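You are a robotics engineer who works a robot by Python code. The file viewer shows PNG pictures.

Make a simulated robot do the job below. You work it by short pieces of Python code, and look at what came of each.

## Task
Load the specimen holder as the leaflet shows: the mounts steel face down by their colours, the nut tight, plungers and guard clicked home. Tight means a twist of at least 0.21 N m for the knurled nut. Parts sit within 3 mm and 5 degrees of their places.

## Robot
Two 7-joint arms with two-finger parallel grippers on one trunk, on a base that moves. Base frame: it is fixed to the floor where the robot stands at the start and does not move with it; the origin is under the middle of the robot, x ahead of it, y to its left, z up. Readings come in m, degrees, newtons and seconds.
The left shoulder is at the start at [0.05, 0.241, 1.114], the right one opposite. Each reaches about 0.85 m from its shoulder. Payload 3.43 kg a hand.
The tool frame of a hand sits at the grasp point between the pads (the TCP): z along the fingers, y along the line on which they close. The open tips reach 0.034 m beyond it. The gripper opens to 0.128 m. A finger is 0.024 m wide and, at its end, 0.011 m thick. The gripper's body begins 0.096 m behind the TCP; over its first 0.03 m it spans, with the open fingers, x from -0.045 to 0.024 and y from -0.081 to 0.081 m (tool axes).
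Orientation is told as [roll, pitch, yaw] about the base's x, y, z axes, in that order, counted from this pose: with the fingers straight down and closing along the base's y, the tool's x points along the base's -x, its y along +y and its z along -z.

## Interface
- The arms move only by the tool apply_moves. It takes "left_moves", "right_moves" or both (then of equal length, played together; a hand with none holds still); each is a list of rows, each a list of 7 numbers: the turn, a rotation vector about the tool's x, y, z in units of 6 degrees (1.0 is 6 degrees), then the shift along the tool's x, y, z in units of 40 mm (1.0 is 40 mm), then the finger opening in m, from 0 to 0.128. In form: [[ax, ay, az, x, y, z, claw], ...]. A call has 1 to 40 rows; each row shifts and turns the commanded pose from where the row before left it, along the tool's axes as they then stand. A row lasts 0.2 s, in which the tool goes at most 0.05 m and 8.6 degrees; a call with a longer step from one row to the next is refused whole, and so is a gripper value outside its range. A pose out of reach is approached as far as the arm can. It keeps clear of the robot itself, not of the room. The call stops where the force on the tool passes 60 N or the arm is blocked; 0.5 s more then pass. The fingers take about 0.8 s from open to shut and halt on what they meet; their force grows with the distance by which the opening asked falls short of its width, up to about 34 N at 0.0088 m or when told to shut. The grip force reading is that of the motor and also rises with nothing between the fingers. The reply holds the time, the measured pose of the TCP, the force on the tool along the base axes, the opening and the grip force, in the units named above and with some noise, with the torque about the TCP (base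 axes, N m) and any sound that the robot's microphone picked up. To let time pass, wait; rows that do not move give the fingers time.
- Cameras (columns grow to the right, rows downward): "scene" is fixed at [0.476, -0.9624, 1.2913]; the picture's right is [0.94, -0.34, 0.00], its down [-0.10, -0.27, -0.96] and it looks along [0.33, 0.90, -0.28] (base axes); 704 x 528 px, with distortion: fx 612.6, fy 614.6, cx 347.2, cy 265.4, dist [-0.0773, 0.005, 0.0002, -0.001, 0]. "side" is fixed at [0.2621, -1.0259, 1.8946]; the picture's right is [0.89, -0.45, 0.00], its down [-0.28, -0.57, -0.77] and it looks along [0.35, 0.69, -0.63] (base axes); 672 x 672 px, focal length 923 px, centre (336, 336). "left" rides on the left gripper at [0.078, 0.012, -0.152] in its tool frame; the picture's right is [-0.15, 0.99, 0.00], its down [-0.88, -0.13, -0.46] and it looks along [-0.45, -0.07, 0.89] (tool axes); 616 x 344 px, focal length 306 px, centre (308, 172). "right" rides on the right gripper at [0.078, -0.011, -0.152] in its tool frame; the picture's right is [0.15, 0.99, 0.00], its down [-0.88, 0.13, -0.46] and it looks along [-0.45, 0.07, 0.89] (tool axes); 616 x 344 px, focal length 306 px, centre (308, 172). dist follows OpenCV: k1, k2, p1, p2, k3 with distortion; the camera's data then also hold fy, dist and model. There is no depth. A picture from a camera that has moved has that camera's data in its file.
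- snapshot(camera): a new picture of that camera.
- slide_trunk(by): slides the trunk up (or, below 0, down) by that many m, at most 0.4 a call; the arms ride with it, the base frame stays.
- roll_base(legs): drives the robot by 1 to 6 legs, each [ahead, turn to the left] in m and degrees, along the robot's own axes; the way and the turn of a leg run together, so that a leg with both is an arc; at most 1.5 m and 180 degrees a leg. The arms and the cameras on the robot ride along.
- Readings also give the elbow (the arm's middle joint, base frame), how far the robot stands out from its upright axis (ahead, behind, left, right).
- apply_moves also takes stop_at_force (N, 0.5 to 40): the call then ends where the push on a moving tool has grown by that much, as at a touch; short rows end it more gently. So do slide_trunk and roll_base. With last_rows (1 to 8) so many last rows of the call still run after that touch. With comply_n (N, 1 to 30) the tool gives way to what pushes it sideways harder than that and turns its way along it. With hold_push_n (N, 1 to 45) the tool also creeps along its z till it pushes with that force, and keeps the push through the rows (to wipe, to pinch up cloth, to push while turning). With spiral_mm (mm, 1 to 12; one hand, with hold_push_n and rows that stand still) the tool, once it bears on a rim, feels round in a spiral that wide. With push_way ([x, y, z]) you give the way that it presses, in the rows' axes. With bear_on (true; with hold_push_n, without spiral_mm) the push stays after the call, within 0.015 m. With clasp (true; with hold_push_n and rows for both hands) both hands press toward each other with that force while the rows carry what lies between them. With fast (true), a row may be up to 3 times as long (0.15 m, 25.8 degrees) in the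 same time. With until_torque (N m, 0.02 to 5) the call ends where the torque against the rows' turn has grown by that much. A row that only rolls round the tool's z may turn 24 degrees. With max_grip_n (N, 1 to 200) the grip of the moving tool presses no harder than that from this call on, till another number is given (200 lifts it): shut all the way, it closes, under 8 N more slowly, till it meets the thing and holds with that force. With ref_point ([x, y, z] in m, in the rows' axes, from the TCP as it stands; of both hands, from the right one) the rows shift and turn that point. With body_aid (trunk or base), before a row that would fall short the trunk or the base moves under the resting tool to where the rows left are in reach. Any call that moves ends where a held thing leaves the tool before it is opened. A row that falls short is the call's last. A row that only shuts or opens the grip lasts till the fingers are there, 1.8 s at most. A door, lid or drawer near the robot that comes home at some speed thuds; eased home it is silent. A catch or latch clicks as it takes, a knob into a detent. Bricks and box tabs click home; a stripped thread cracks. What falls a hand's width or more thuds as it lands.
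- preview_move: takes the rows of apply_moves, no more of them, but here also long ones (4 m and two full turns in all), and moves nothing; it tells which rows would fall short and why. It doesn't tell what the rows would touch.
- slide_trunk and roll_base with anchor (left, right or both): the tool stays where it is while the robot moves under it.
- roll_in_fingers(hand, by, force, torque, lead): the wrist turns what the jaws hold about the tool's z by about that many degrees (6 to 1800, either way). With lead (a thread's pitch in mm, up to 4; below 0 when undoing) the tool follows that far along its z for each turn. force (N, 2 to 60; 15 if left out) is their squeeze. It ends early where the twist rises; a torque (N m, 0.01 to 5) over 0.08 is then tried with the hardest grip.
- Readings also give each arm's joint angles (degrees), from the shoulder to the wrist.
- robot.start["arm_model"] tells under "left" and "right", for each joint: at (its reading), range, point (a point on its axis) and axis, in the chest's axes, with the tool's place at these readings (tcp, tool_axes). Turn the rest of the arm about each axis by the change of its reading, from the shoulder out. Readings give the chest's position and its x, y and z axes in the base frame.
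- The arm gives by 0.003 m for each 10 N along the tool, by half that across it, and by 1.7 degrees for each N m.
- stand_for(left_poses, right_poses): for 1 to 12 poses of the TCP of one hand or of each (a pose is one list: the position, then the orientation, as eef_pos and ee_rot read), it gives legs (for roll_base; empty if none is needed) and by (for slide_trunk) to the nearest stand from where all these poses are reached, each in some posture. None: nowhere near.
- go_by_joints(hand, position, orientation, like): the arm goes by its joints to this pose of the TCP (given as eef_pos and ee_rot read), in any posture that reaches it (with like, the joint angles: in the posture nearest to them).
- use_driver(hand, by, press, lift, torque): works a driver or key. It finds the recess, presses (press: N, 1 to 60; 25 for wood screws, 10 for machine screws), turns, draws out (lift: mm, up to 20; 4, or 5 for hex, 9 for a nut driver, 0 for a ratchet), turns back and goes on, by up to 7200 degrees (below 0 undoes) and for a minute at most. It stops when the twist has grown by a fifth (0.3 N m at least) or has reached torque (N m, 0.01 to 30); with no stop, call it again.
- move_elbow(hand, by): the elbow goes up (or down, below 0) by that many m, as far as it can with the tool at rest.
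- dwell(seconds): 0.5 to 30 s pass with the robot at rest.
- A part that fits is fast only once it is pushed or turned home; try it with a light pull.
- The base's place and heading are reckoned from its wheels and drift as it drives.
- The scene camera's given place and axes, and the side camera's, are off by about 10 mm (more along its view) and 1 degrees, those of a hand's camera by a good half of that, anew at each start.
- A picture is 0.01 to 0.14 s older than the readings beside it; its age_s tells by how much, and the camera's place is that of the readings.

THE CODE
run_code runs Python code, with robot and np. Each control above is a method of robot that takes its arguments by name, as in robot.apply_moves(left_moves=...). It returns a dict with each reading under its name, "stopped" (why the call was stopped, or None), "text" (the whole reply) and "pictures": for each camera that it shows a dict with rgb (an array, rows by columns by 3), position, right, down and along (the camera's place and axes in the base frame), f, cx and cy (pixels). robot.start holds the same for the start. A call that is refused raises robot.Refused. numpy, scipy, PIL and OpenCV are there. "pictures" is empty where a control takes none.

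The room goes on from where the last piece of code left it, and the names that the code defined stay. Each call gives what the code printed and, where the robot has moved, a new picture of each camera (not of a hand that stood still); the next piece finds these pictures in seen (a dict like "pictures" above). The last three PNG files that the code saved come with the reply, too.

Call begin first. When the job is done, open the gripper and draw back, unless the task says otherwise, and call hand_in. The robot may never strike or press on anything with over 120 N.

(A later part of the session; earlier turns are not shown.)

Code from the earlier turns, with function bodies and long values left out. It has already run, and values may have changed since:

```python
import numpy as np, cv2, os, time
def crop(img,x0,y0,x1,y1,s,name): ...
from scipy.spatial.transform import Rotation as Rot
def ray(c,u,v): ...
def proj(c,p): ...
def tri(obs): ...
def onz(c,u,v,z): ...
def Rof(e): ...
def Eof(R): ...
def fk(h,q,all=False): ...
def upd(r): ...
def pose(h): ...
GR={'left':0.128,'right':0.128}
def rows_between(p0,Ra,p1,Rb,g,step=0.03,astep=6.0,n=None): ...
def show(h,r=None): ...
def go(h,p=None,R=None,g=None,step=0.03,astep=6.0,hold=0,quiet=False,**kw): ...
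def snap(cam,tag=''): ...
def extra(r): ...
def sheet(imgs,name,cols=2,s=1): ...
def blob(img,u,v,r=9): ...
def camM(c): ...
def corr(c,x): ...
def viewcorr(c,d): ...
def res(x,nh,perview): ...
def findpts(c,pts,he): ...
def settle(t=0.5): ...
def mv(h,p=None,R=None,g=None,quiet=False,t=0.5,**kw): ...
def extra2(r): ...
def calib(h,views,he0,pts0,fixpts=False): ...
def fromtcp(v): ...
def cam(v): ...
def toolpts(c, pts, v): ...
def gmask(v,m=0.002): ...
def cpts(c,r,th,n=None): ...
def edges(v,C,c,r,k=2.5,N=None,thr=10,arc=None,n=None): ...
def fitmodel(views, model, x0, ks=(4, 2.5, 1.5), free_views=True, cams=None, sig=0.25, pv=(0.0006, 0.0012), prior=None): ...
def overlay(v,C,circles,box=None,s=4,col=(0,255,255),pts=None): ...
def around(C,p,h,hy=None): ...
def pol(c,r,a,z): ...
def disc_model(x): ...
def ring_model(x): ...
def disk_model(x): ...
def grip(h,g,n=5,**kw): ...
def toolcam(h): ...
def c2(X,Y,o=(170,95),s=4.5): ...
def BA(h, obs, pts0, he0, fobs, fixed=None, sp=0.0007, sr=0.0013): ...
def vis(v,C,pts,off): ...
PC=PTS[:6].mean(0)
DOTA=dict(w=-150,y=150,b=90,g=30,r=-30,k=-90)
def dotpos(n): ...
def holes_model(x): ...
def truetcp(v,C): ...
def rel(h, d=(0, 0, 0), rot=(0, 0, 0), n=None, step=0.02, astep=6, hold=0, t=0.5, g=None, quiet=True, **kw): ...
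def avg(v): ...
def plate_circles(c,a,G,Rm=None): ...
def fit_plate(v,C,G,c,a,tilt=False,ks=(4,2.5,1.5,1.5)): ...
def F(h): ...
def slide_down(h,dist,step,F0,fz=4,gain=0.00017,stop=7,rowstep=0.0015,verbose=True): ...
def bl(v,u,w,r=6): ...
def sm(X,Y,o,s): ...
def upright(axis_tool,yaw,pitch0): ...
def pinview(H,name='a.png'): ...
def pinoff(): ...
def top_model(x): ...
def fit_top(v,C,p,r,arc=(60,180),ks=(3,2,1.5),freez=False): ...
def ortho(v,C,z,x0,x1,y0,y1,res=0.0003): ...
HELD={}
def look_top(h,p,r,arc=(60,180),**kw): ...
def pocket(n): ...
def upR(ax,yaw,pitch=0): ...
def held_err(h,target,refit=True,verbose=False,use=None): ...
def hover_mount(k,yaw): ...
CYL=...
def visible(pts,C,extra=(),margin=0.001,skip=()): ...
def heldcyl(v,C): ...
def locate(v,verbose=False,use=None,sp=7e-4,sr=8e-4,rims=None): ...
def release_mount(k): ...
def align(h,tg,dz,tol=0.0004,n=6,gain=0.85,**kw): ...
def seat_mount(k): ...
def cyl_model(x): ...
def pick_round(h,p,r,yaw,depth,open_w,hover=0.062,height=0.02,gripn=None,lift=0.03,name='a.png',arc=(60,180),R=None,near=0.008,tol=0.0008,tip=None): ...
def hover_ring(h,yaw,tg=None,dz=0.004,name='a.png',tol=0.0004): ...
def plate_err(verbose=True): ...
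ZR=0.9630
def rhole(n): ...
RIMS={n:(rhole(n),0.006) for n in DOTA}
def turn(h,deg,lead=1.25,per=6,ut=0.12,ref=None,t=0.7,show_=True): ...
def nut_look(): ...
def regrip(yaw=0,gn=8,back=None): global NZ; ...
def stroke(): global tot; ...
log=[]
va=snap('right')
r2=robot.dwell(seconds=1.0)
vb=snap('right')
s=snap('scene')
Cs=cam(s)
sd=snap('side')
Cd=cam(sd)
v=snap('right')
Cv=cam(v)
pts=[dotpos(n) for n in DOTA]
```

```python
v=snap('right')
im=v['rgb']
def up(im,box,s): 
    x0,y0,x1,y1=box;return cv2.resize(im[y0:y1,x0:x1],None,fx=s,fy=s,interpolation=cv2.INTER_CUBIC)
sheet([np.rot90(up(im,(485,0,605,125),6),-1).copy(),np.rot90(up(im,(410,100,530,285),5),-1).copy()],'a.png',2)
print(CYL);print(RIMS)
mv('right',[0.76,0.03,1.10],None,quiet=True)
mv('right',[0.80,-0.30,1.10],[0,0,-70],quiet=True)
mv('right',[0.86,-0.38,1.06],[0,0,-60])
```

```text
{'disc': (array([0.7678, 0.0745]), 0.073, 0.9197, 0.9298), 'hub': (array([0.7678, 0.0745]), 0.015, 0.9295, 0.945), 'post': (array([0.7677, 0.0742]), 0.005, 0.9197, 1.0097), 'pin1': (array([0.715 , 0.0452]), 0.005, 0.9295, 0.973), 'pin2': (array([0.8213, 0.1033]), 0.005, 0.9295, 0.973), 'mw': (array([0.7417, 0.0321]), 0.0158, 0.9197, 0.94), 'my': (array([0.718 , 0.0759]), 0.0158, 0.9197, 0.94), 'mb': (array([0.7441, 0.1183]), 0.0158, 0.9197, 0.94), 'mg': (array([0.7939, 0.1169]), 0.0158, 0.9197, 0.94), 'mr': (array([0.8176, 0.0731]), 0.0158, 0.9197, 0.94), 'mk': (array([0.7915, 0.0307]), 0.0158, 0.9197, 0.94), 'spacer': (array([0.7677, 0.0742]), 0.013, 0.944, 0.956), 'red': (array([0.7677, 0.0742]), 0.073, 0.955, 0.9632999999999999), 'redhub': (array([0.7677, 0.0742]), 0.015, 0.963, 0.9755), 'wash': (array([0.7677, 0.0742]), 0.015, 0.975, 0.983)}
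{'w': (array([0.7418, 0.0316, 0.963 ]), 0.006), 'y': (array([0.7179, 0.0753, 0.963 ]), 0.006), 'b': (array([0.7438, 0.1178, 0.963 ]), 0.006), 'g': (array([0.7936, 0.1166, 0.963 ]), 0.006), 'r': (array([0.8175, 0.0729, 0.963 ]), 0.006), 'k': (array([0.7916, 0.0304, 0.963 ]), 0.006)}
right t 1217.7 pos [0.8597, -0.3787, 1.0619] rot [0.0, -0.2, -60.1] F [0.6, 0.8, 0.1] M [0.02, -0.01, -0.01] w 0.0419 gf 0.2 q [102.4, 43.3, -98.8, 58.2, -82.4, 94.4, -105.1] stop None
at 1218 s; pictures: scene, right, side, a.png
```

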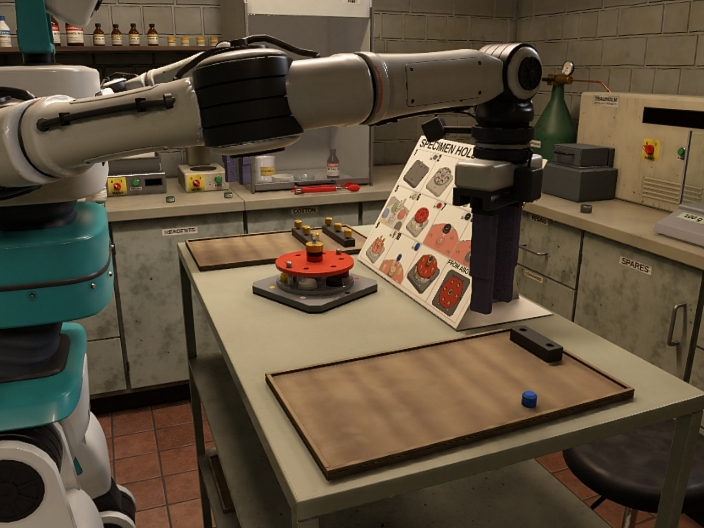

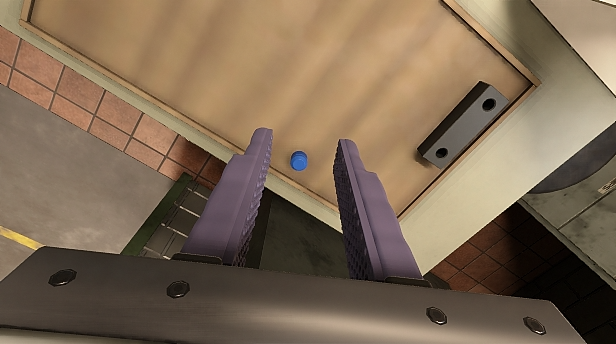

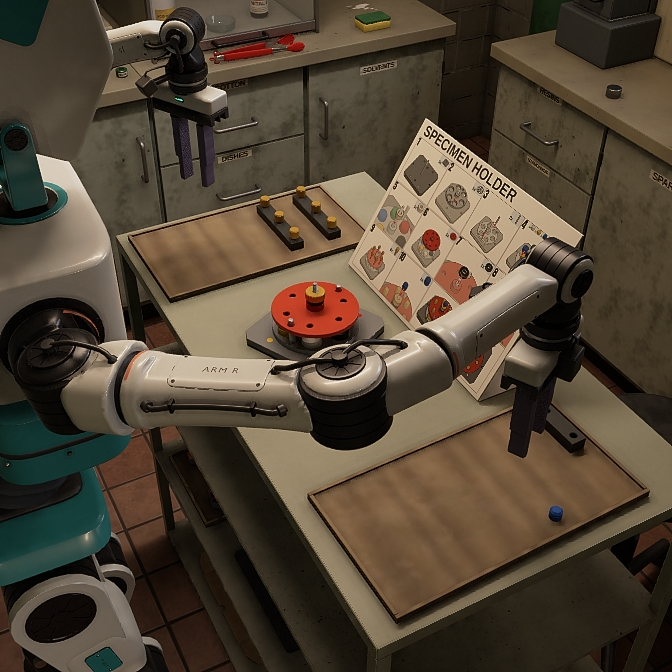

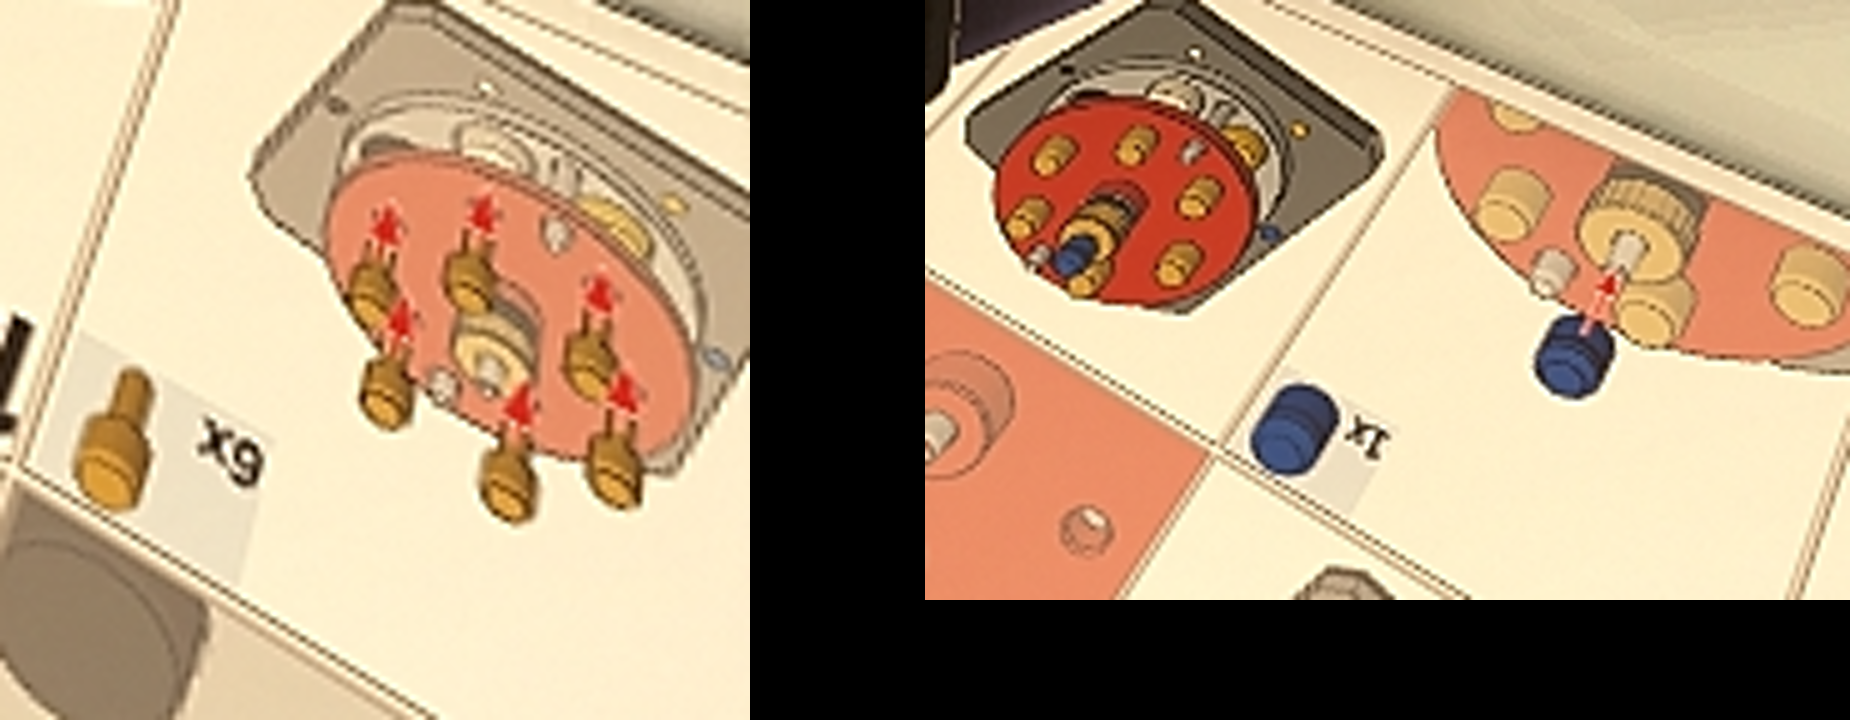

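```python
CYL['nut']=(PC[:2].copy(),0.0165,0.983,0.9955)
PV=[]
for p,yaw in [([0.80,0.37,1.04],30),([0.84,0.36,1.02],60),([0.85,0.39,1.02],90),([0.85,0.40,1.02],130)]:
    mv('left',p,[0,0,yaw],g=0.05)
    PV.append(snap('left'))
PL0=np.array([(0.835,0.455),(0.838,0.389),(0.841,0.323),(0.914,0.458),(0.917,0.392),(0.920,0.326)])
ims=[overlay(v,cam(v),[((x,y,0.95),0.0095,None) for x,y in PL0],(100,0,520,260),2) for v in PV]
sheet(ims,'a.png',2)
```

```text
left t 1219.7 pos [0.8014, 0.3699, 1.0385] rot [-0.1, 0.2, 30.1] F [-0.2, 0.4, 0.5] M [0.01, 0.0, 0.02] w 0.0499 gf 0.2 q [91.8, 53.8, -83.4, 80.2, -90.1, 98.1, -123.8] stop None
left t 1221.6 pos [0.8394, 0.3602, 1.0195] rot [0.1, -0.1, 60.1] F [0.2, 0.2, 0.4] M [0.03, 0.03, -0.06] w 0.0499 gf 0.0 q [90.1, 46.2, -83.8, 68.9, -92.2, 96.0, -97.7] stop None
left t 1223.6 pos [0.8483, 0.3894, 1.0208] rot [0.1, -0.2, 89.9] F [-0.9, 0.2, 0.5] M [0.03, 0.0, -0.01] w 0.0499 gf 0.1 q [90.2, 45.8, -83.3, 62.6, -93.2, 96.4, -73.9] stop None
left t 1225.9 pos [0.8507, 0.4002, 1.0195] rot [-0.1, 0.3, 129.9] F [0.4, -0.5, -0.1] M [0.0, 0.02, -0.01] w 0.0499 gf 0.1 q [89.6, 46.0, -82.2, 60.8, -93.9, 96.2, -35.8] stop None
at 1226 s; pictures: scene, left, side, a.png
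```

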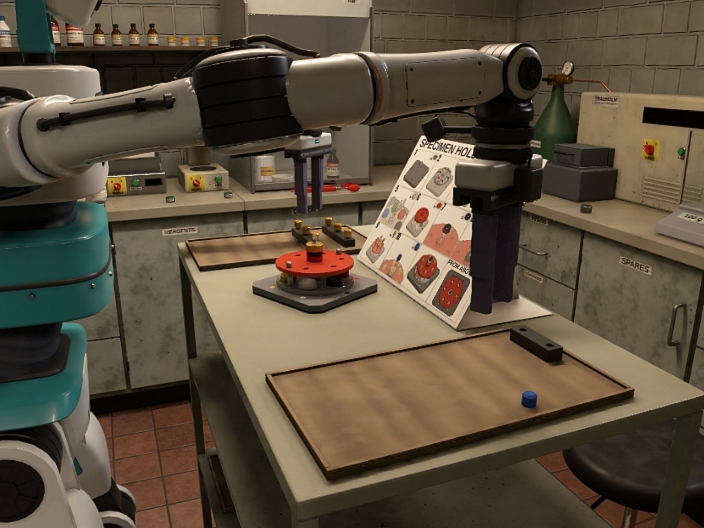

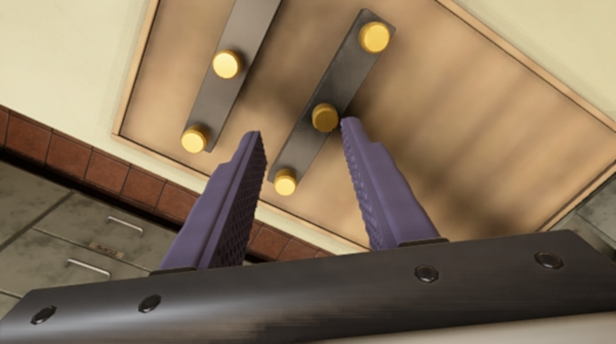

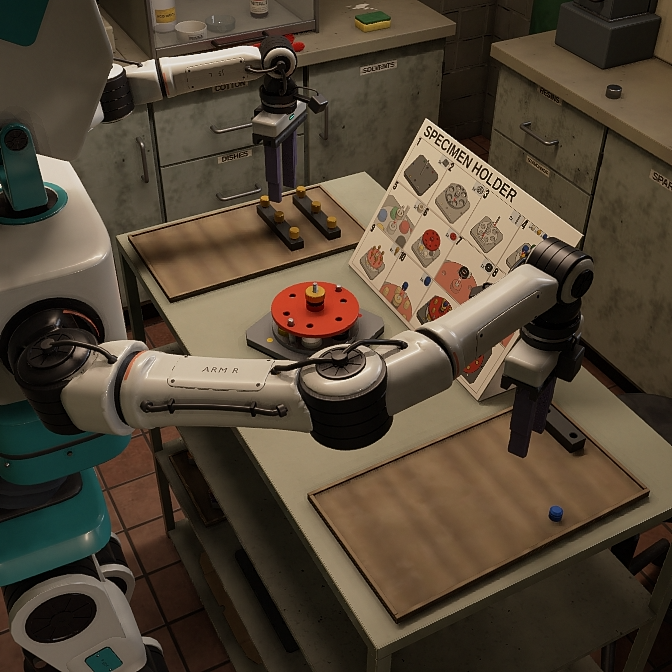

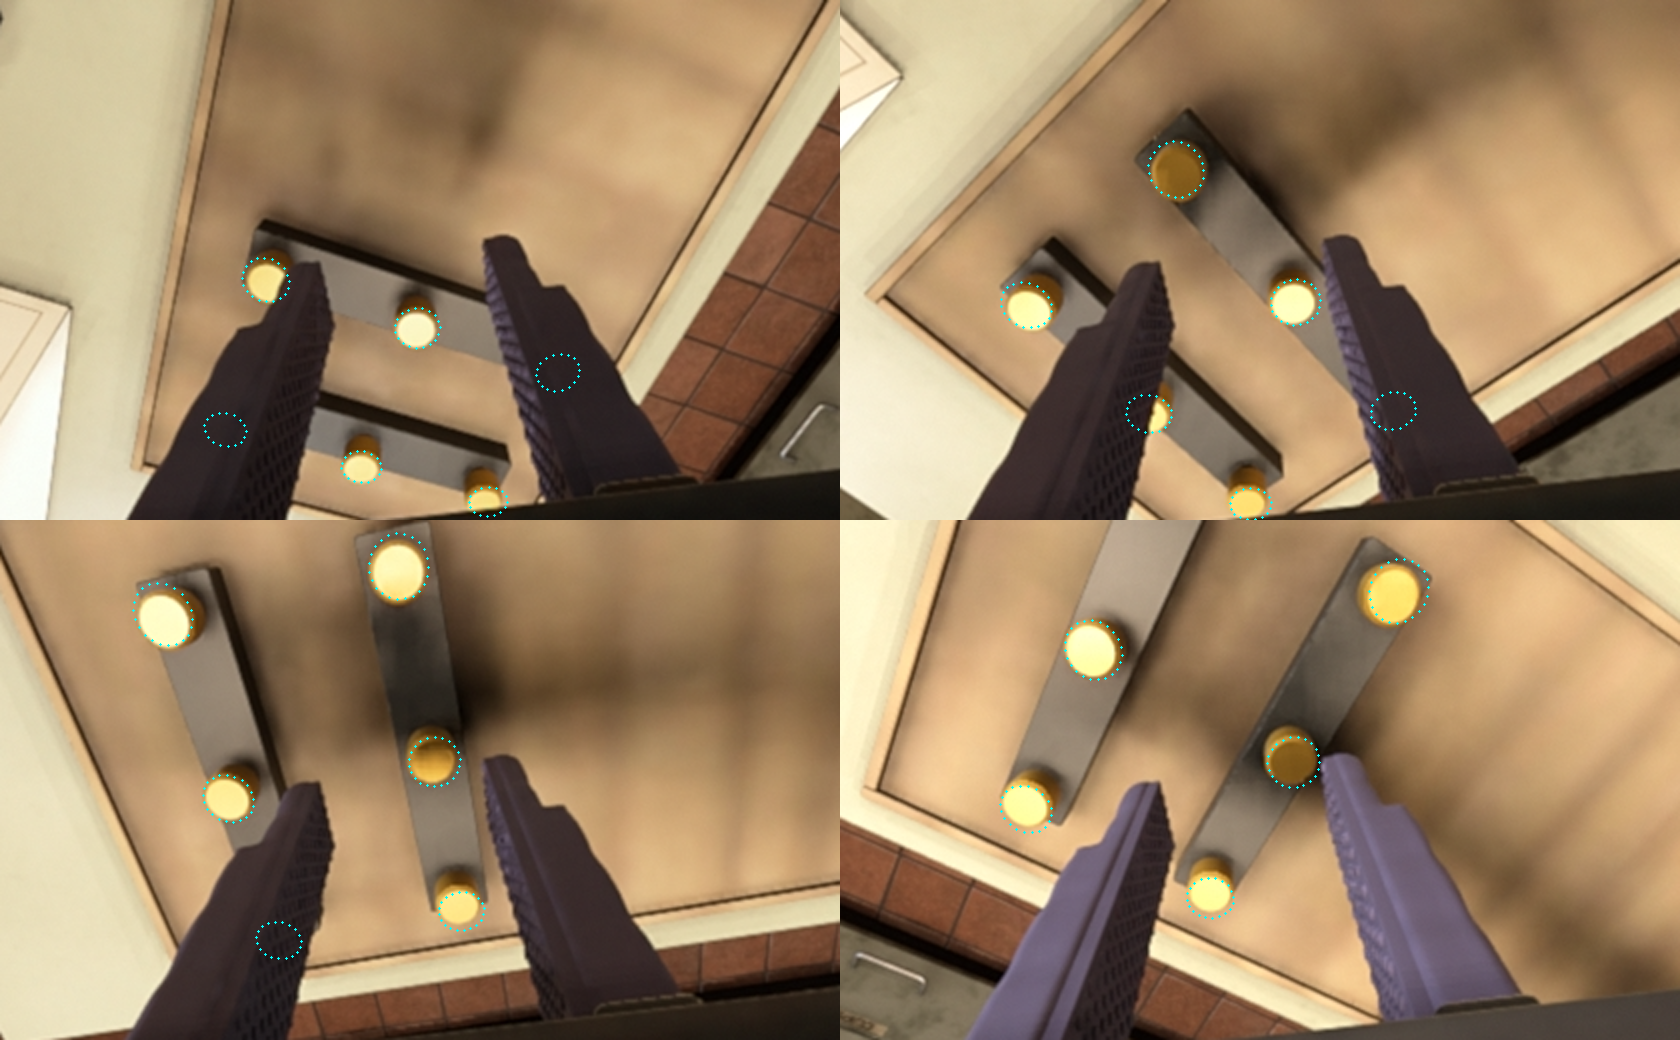

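```python
def plm(x): return [((x[2*i],x[2*i+1],x[12]),x[13],(0,180)) for i in range(6)]
x0=np.r_[PL0.ravel(),0.9485,0.008]
x,Cs,info=fitmodel(PV,plm,x0,ks=(3,2,1.5))
print(np.round(x[:12].reshape(6,2),4),x[12:],info['n'],info['med'])
PL=x[:12].reshape(6,2).copy();PLZ=x[12];PLR=x[13]
ims=[]
for v,C in zip(PV,Cs):
    for i in range(6):
        c=np.r_[PL[i],PLZ];u=proj(C,c)[0]
        if 10<u[0]<606 and 10<u[1]<334 and v['mask'][int(u[1]),int(u[0])]==0:
            ims.append(overlay(v,C,[(c,PLR,None),(c-[0,0,0.016],0.009,None)],around(C,c,22),7))
sheet(ims,'a.png',6)
s=snap('scene');Cs_=cam(s);sd=snap('side');Cd=cam(sd)
cs=[(np.r_[p,PLZ],PLR,None) for p in PL]
c=np.r_[PL.mean(0),PLZ]
sheet([overlay(s,Cs_,[],around(Cs_,c,45,25),12),overlay(s,Cs_,cs+[(np.r_[p,PLZ-0.016],0.009,None) for p in PL],around(Cs_,c,45,25),12)],'b.png',1)
```

```text
[[0.8362 0.4525]
 [0.8388 0.3889]
 [0.8418 0.3247]
 [0.9149 0.456 ]
 [0.9177 0.3922]
 [0.9205 0.3282]] [0.9504 0.0081] 607 0.13
at 1226 s; pictures: a.png, b.png
```

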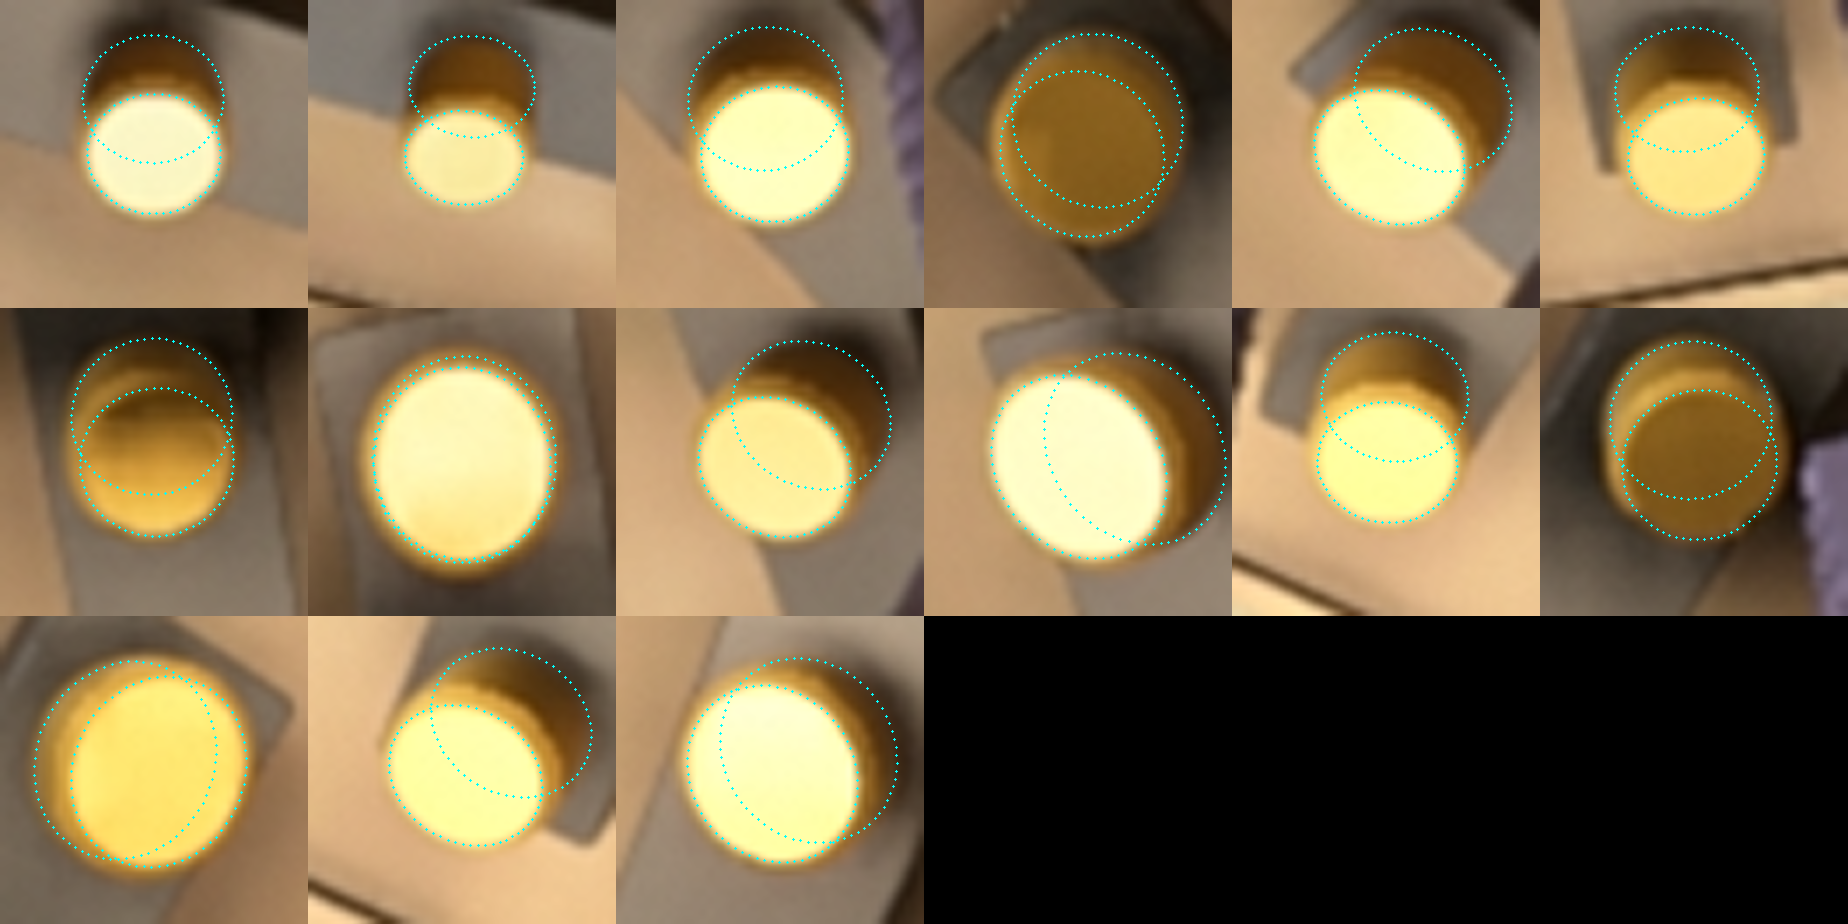

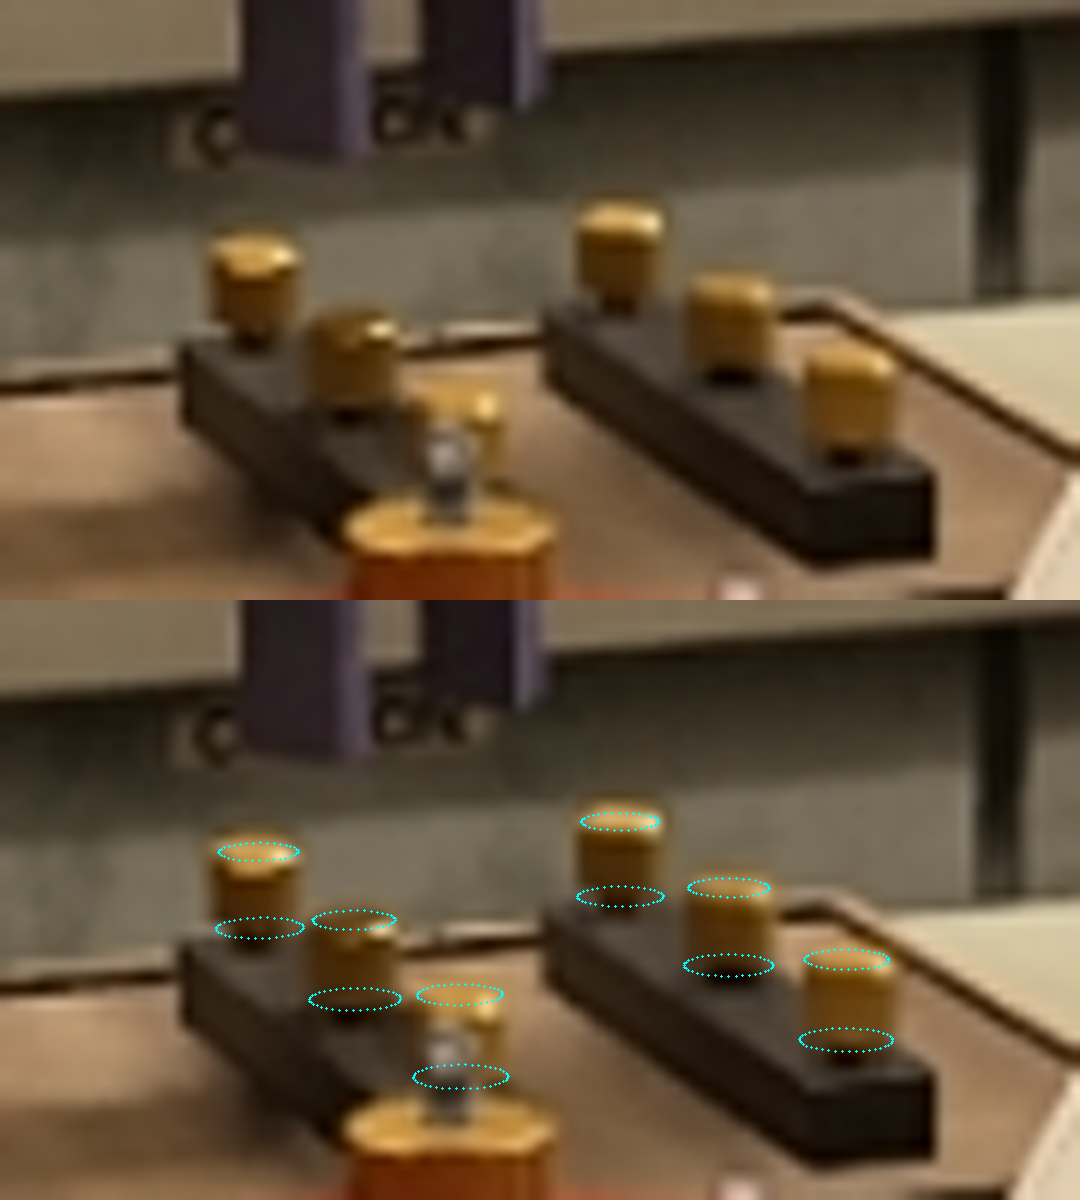

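```python
mv('left',[0.842,0.33,1.025],[0,0,90],g=0.032,quiet=True)
H=pick_round('left',np.r_[PL[2],PLZ],PLR,90,0.011,0.032,height=0.039,arc=(0,180),lift=0.04)
print(H)
v=snap('left');C=cam(v);tp,tR=truetcp(v,C);top=tp+tR@H['o']
s=snap('scene');Cs_=cam(s);sd=snap('side');Cd=cam(sd)
cs=[(top,PLR,None),(top-[0,0,0.0155],0.0092,None),(top-[0,0,0.039],0.0045,None)]
sheet([overlay(v,C,[],around(C,top,35),9),overlay(v,C,cs,around(C,top,35),9),overlay(s,Cs_,cs,around(Cs_,top-[0,0,0.015],20),16),overlay(sd,Cd,cs,around(Cd,top-[0,0,0.015],20),16)],'b.png',2)
```

```text
hover [0.8416 0.3237 0.9504] 0.086 [  0.2  -0.8 -36.9]
near [0.8419 0.3245 0.9504] 0.294 [  0.1  -0.1 -21.5]
down [0.8421 0.3246 0.9504] 0.26 [-0.9  0.2  0.8]
left t 1236.8 pos [0.843, 0.3245, 0.9748] rot [0.2, 0.1, 90.2] F [0.2, 0.1, -0.1] M [-0.01, 0.08, -0.02] w 0.0175 gf 33.8 q [84.3, 42.9, -83.8, 70.3, -94.6, 90.9, -63.0] stop None
gripped [0.8431 0.3247 0.9504] 0.203 [-0.3 -0.4 24.2]
left t 1239.8 pos [0.8424, 0.3247, 1.0139] rot [0.1, 0.1, 90.2] F [-0.3, -1.1, -0.6] M [-0.01, 0.0, -0.02] w 0.0175 gf 33.8 q [88.1, 42.9, -82.5, 70.3, -93.4, 95.4, -63.0] stop None
lifted 0.246 [-0.5 -0.3 24.2]
{'o': array([-0.0005, -0.0003,  0.0242]), 'ax': array([-0.0007, -0.0032,  1.    ]), 'r': np.float64(0.008103488980873558), 'height': 0.039}
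at 1240 s; pictures: scene, left, side, a.png, b.png
```

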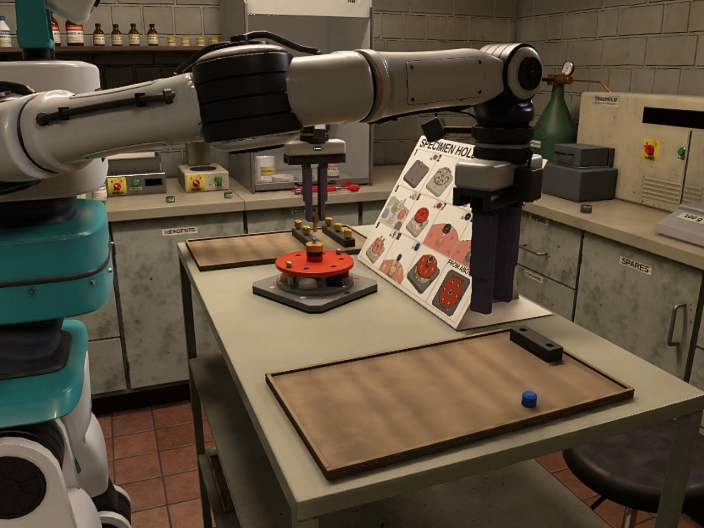

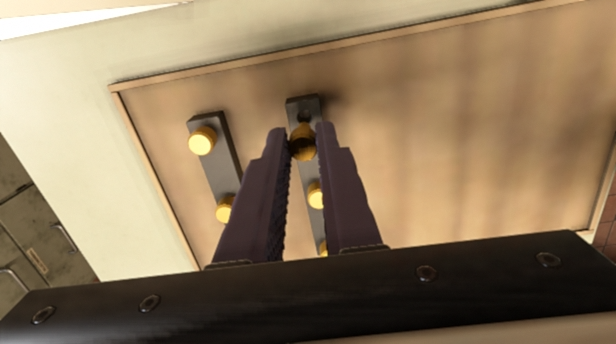

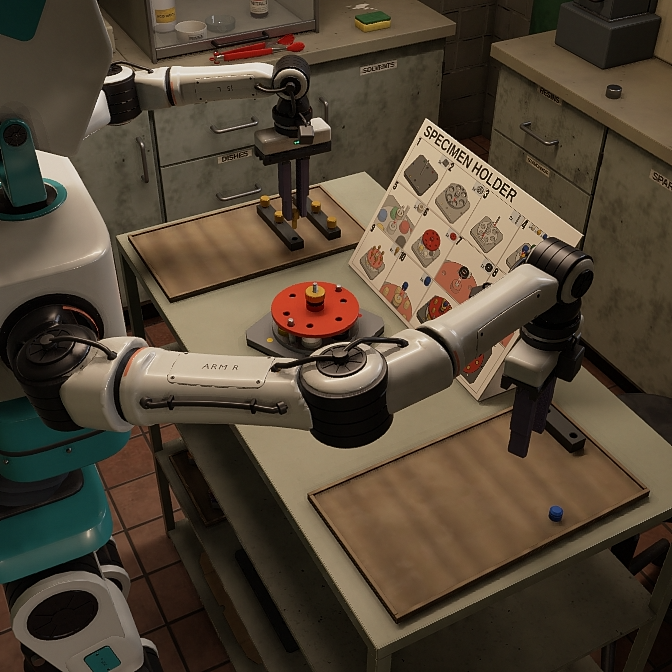

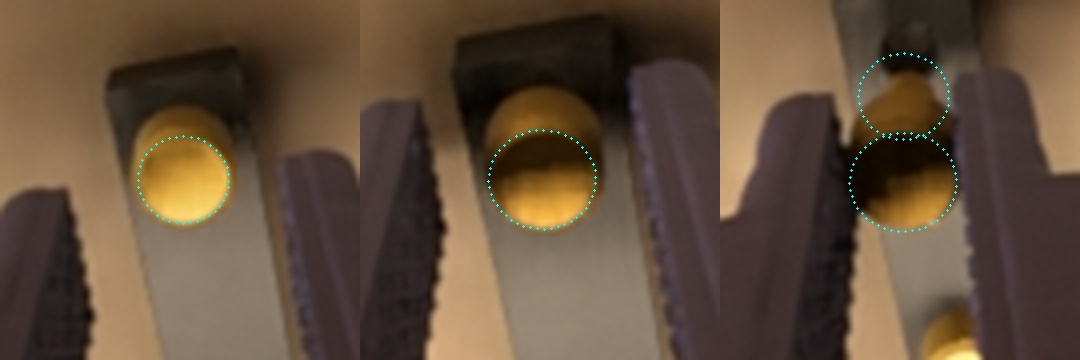

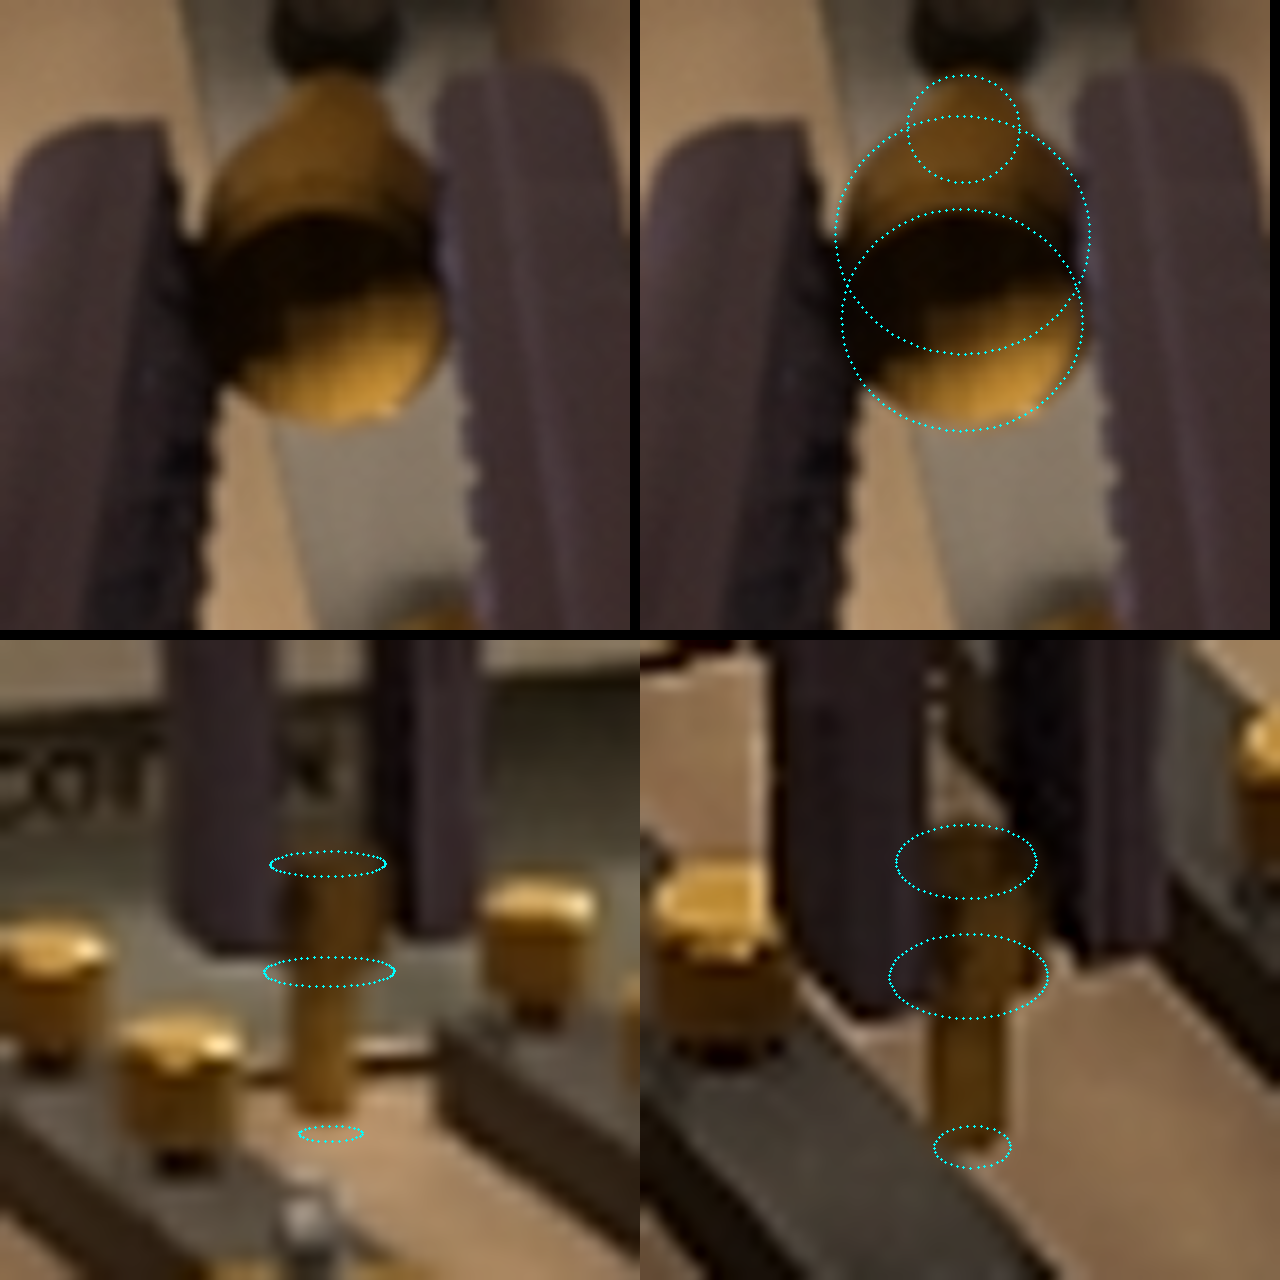

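```python
PH=0.038;HH=0.014
def tipfit(v,C,bot,r=0.0043):
    try:
        x,_,info=fitmodel([v],lambda x:[((x[0],x[1],bot[2]),r,(0,65))],list(bot[:2]),ks=(2,1.5),free_views=False,cams=[C]);return np.r_[x,bot[2]],info
    except Exception as ex: return None,None
def pl_pic(h,n,name='a.png'):
    tg=rhole(n);v,C,e,top,bot,tR=held_err(h,tg,verbose=True);show(h)
    x,info=tipfit(v,C,bot+[0,0,0.001])
    if x is not None: print('tip fit - model (tool mm)',np.round(tR.T@(x-bot)*1000,2),info['n'],info['med'])
    cs=[(top,PLR,None),(bot,0.0045,None),(tg,0.006,None)]
    s=snap('scene');Cs=cam(s);sd=snap('side');Cd=cam(sd)
    sheet([overlay(v,C,[],around(C,bot,30),10),overlay(v,C,cs,around(C,bot,30),10),overlay(s,Cs,cs,around(Cs,bot+[0,0,0.01],20),15),overlay(sd,Cd,cs,around(Cd,bot+[0,0,0.01],20),15)],name,2)
    return e
def hover_pl(h,n,yaw,dz=0.006,tol=0.0004,pitch=0):
    Hd=HELD[h];Hd['height']=PH;R=upR(Hd['ax'],yaw,pitch);tg=rhole(n);ob=Hd['o']+Hd['ax']*PH;p=tg-R@ob
    cur=pose(h)[0];zt=1.09
    mv(h,[cur[0]-0.04,cur[1]-0.005,zt],None,quiet=True,step=0.02)
    mv(h,[p[0],p[1],zt],R,quiet=True,astep=7)
    v,C,e,top,bot,tR=held_err(h,tg)
    dR=np.degrees(Rot.from_matrix(R@tR.T).as_rotvec());de=np.cross(np.radians(dR),tR@ob)
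    r=rel(h,e+[0,0,dz+0.010]-de,rot=dR,step=0.005,stop_at_force=4)
    assert not r['stopped']
    v,C,e,top,bot,tR=held_err(h,tg)
    r=rel(h,e+[0,0,dz],step=0.003,stop_at_force=4)
    assert not r['stopped']
    ok=align(h,tg,dz,tol=tol)
    return ok
print(rhole('r'))
print(hover_pl('left','r',88.4))
pl_pic('left','r')
```

```text
[0.8175 0.0729 0.963 ]
dots 5 target-bottom mm [  1.78   0.32 -65.75] refit shift [0.61 0.26 0.  ] axis [ 0.0035 -0.0004 -1.    ]
dots 5 target-bottom mm [ -1.03   0.06 -14.88] refit shift [-0.48 -1.33 -0.01] axis [-0.0044  0.0036 -1.    ]
dots 5 target-bottom mm [ 0.02 -0.25 -5.66] refit shift [ 0.39 -0.05 -0.  ] axis [-0.0052  0.0037 -1.    ]
True
  locate [('r', 14), ('k', 24), ('rimy', 7), ('rimb', 8), ('rimk', 6)] shift [-0.22 -0.08  0.79] med 0.29
dots 5 target-bottom mm [ 0.02 -0.27 -5.65] refit shift [ 0.37 -0.09 -0.  ] axis [-0.0052  0.0037 -1.    ]
left t 1249.1 pos [0.8177, 0.0723, 1.03] rot [0.5, -0.1, 88.3] F [0.7, 0.2, -0.4] M [-0.01, -0.03, 0.0] w 0.0175 gf 34.1 q [89.9, 14.6, -82.6, 70.1, -92.4, 97.4, -36.6] stop None
tip fit - model (tool mm) [ 1.    1.04 -0.99] 8 0.084
at 1249 s; pictures: scene, left, side, a.png
```

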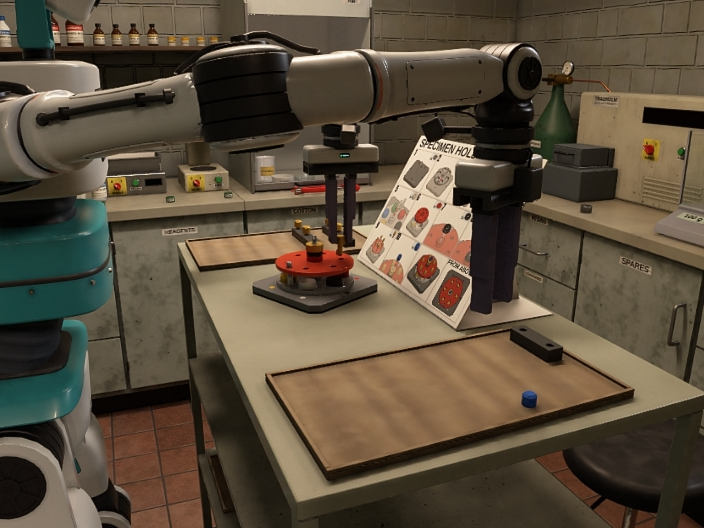

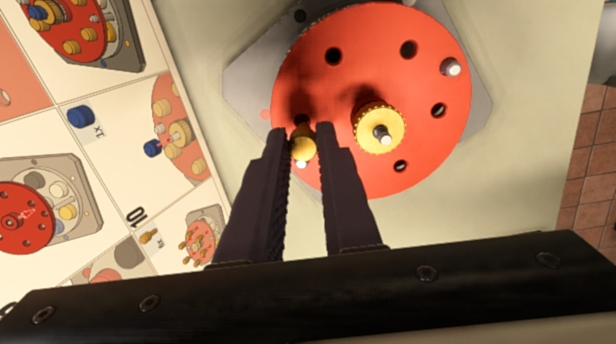

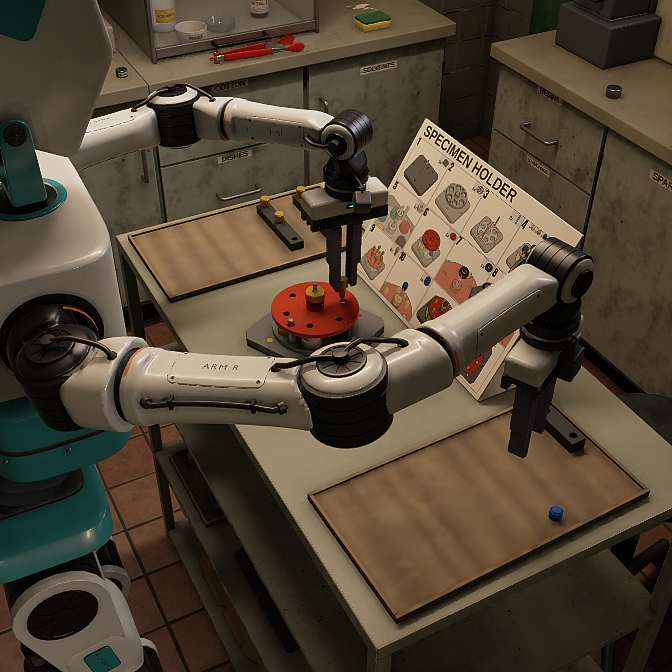

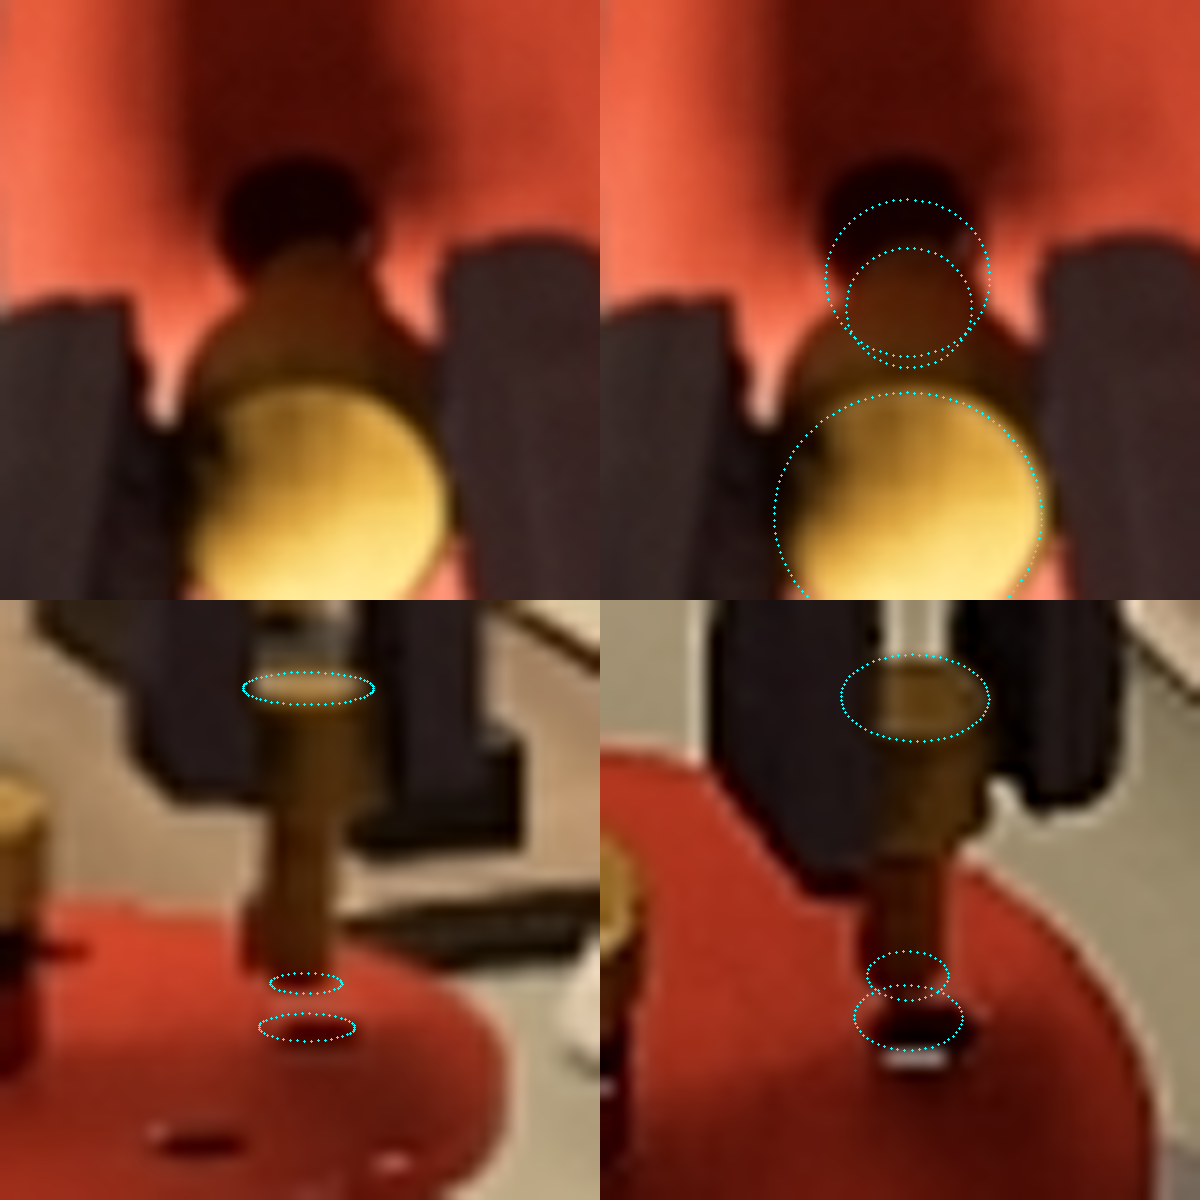

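```python
vl=snap('left')
def rotp(p,a,d=(0,0)):
    p=np.array(p,float);c,s=np.cos(np.radians(a)),np.sin(np.radians(a));q=p[:2]-PC[:2];return np.r_[PC[:2]+[c*q[0]-s*q[1],s*q[0]+c*q[1]]+np.array(d),p[2:]]
PINS=[np.array([0.715,0.0452,0.9726]),np.array([0.8213,0.1033,0.9726])]
ims=[]
for v in (va,vb,vl):
    Hs=dict(HELD);
    C,n=locate(v,rims={},verbose=True)
    cs=[(rhole(k),0.006,None) for k in DOTA]+[(p,0.004,None) for p in PINS]+[(dotpos(k),0.005,None) for k in DOTA]+[(np.r_[PC[:2],ZR],0.073,None)]
    ims.append(overlay(v,C,cs,around(C,np.r_[PC[:2],ZR],125,110),4))
sheet(ims,'a.png',2)
```

```text
  locate [('y', 25), ('b', 24)] shift [ 0.19 -0.15  0.44] med 0.1
  locate [('y', 11), ('b', 25), ('g', 17)] shift [ 0.38  0.54 -0.44] med 0.15
  locate [('r', 14), ('k', 24)] shift [-0.23 -0.08  0.7 ] med 0.24
at 1249 s; pictures: a.png
```

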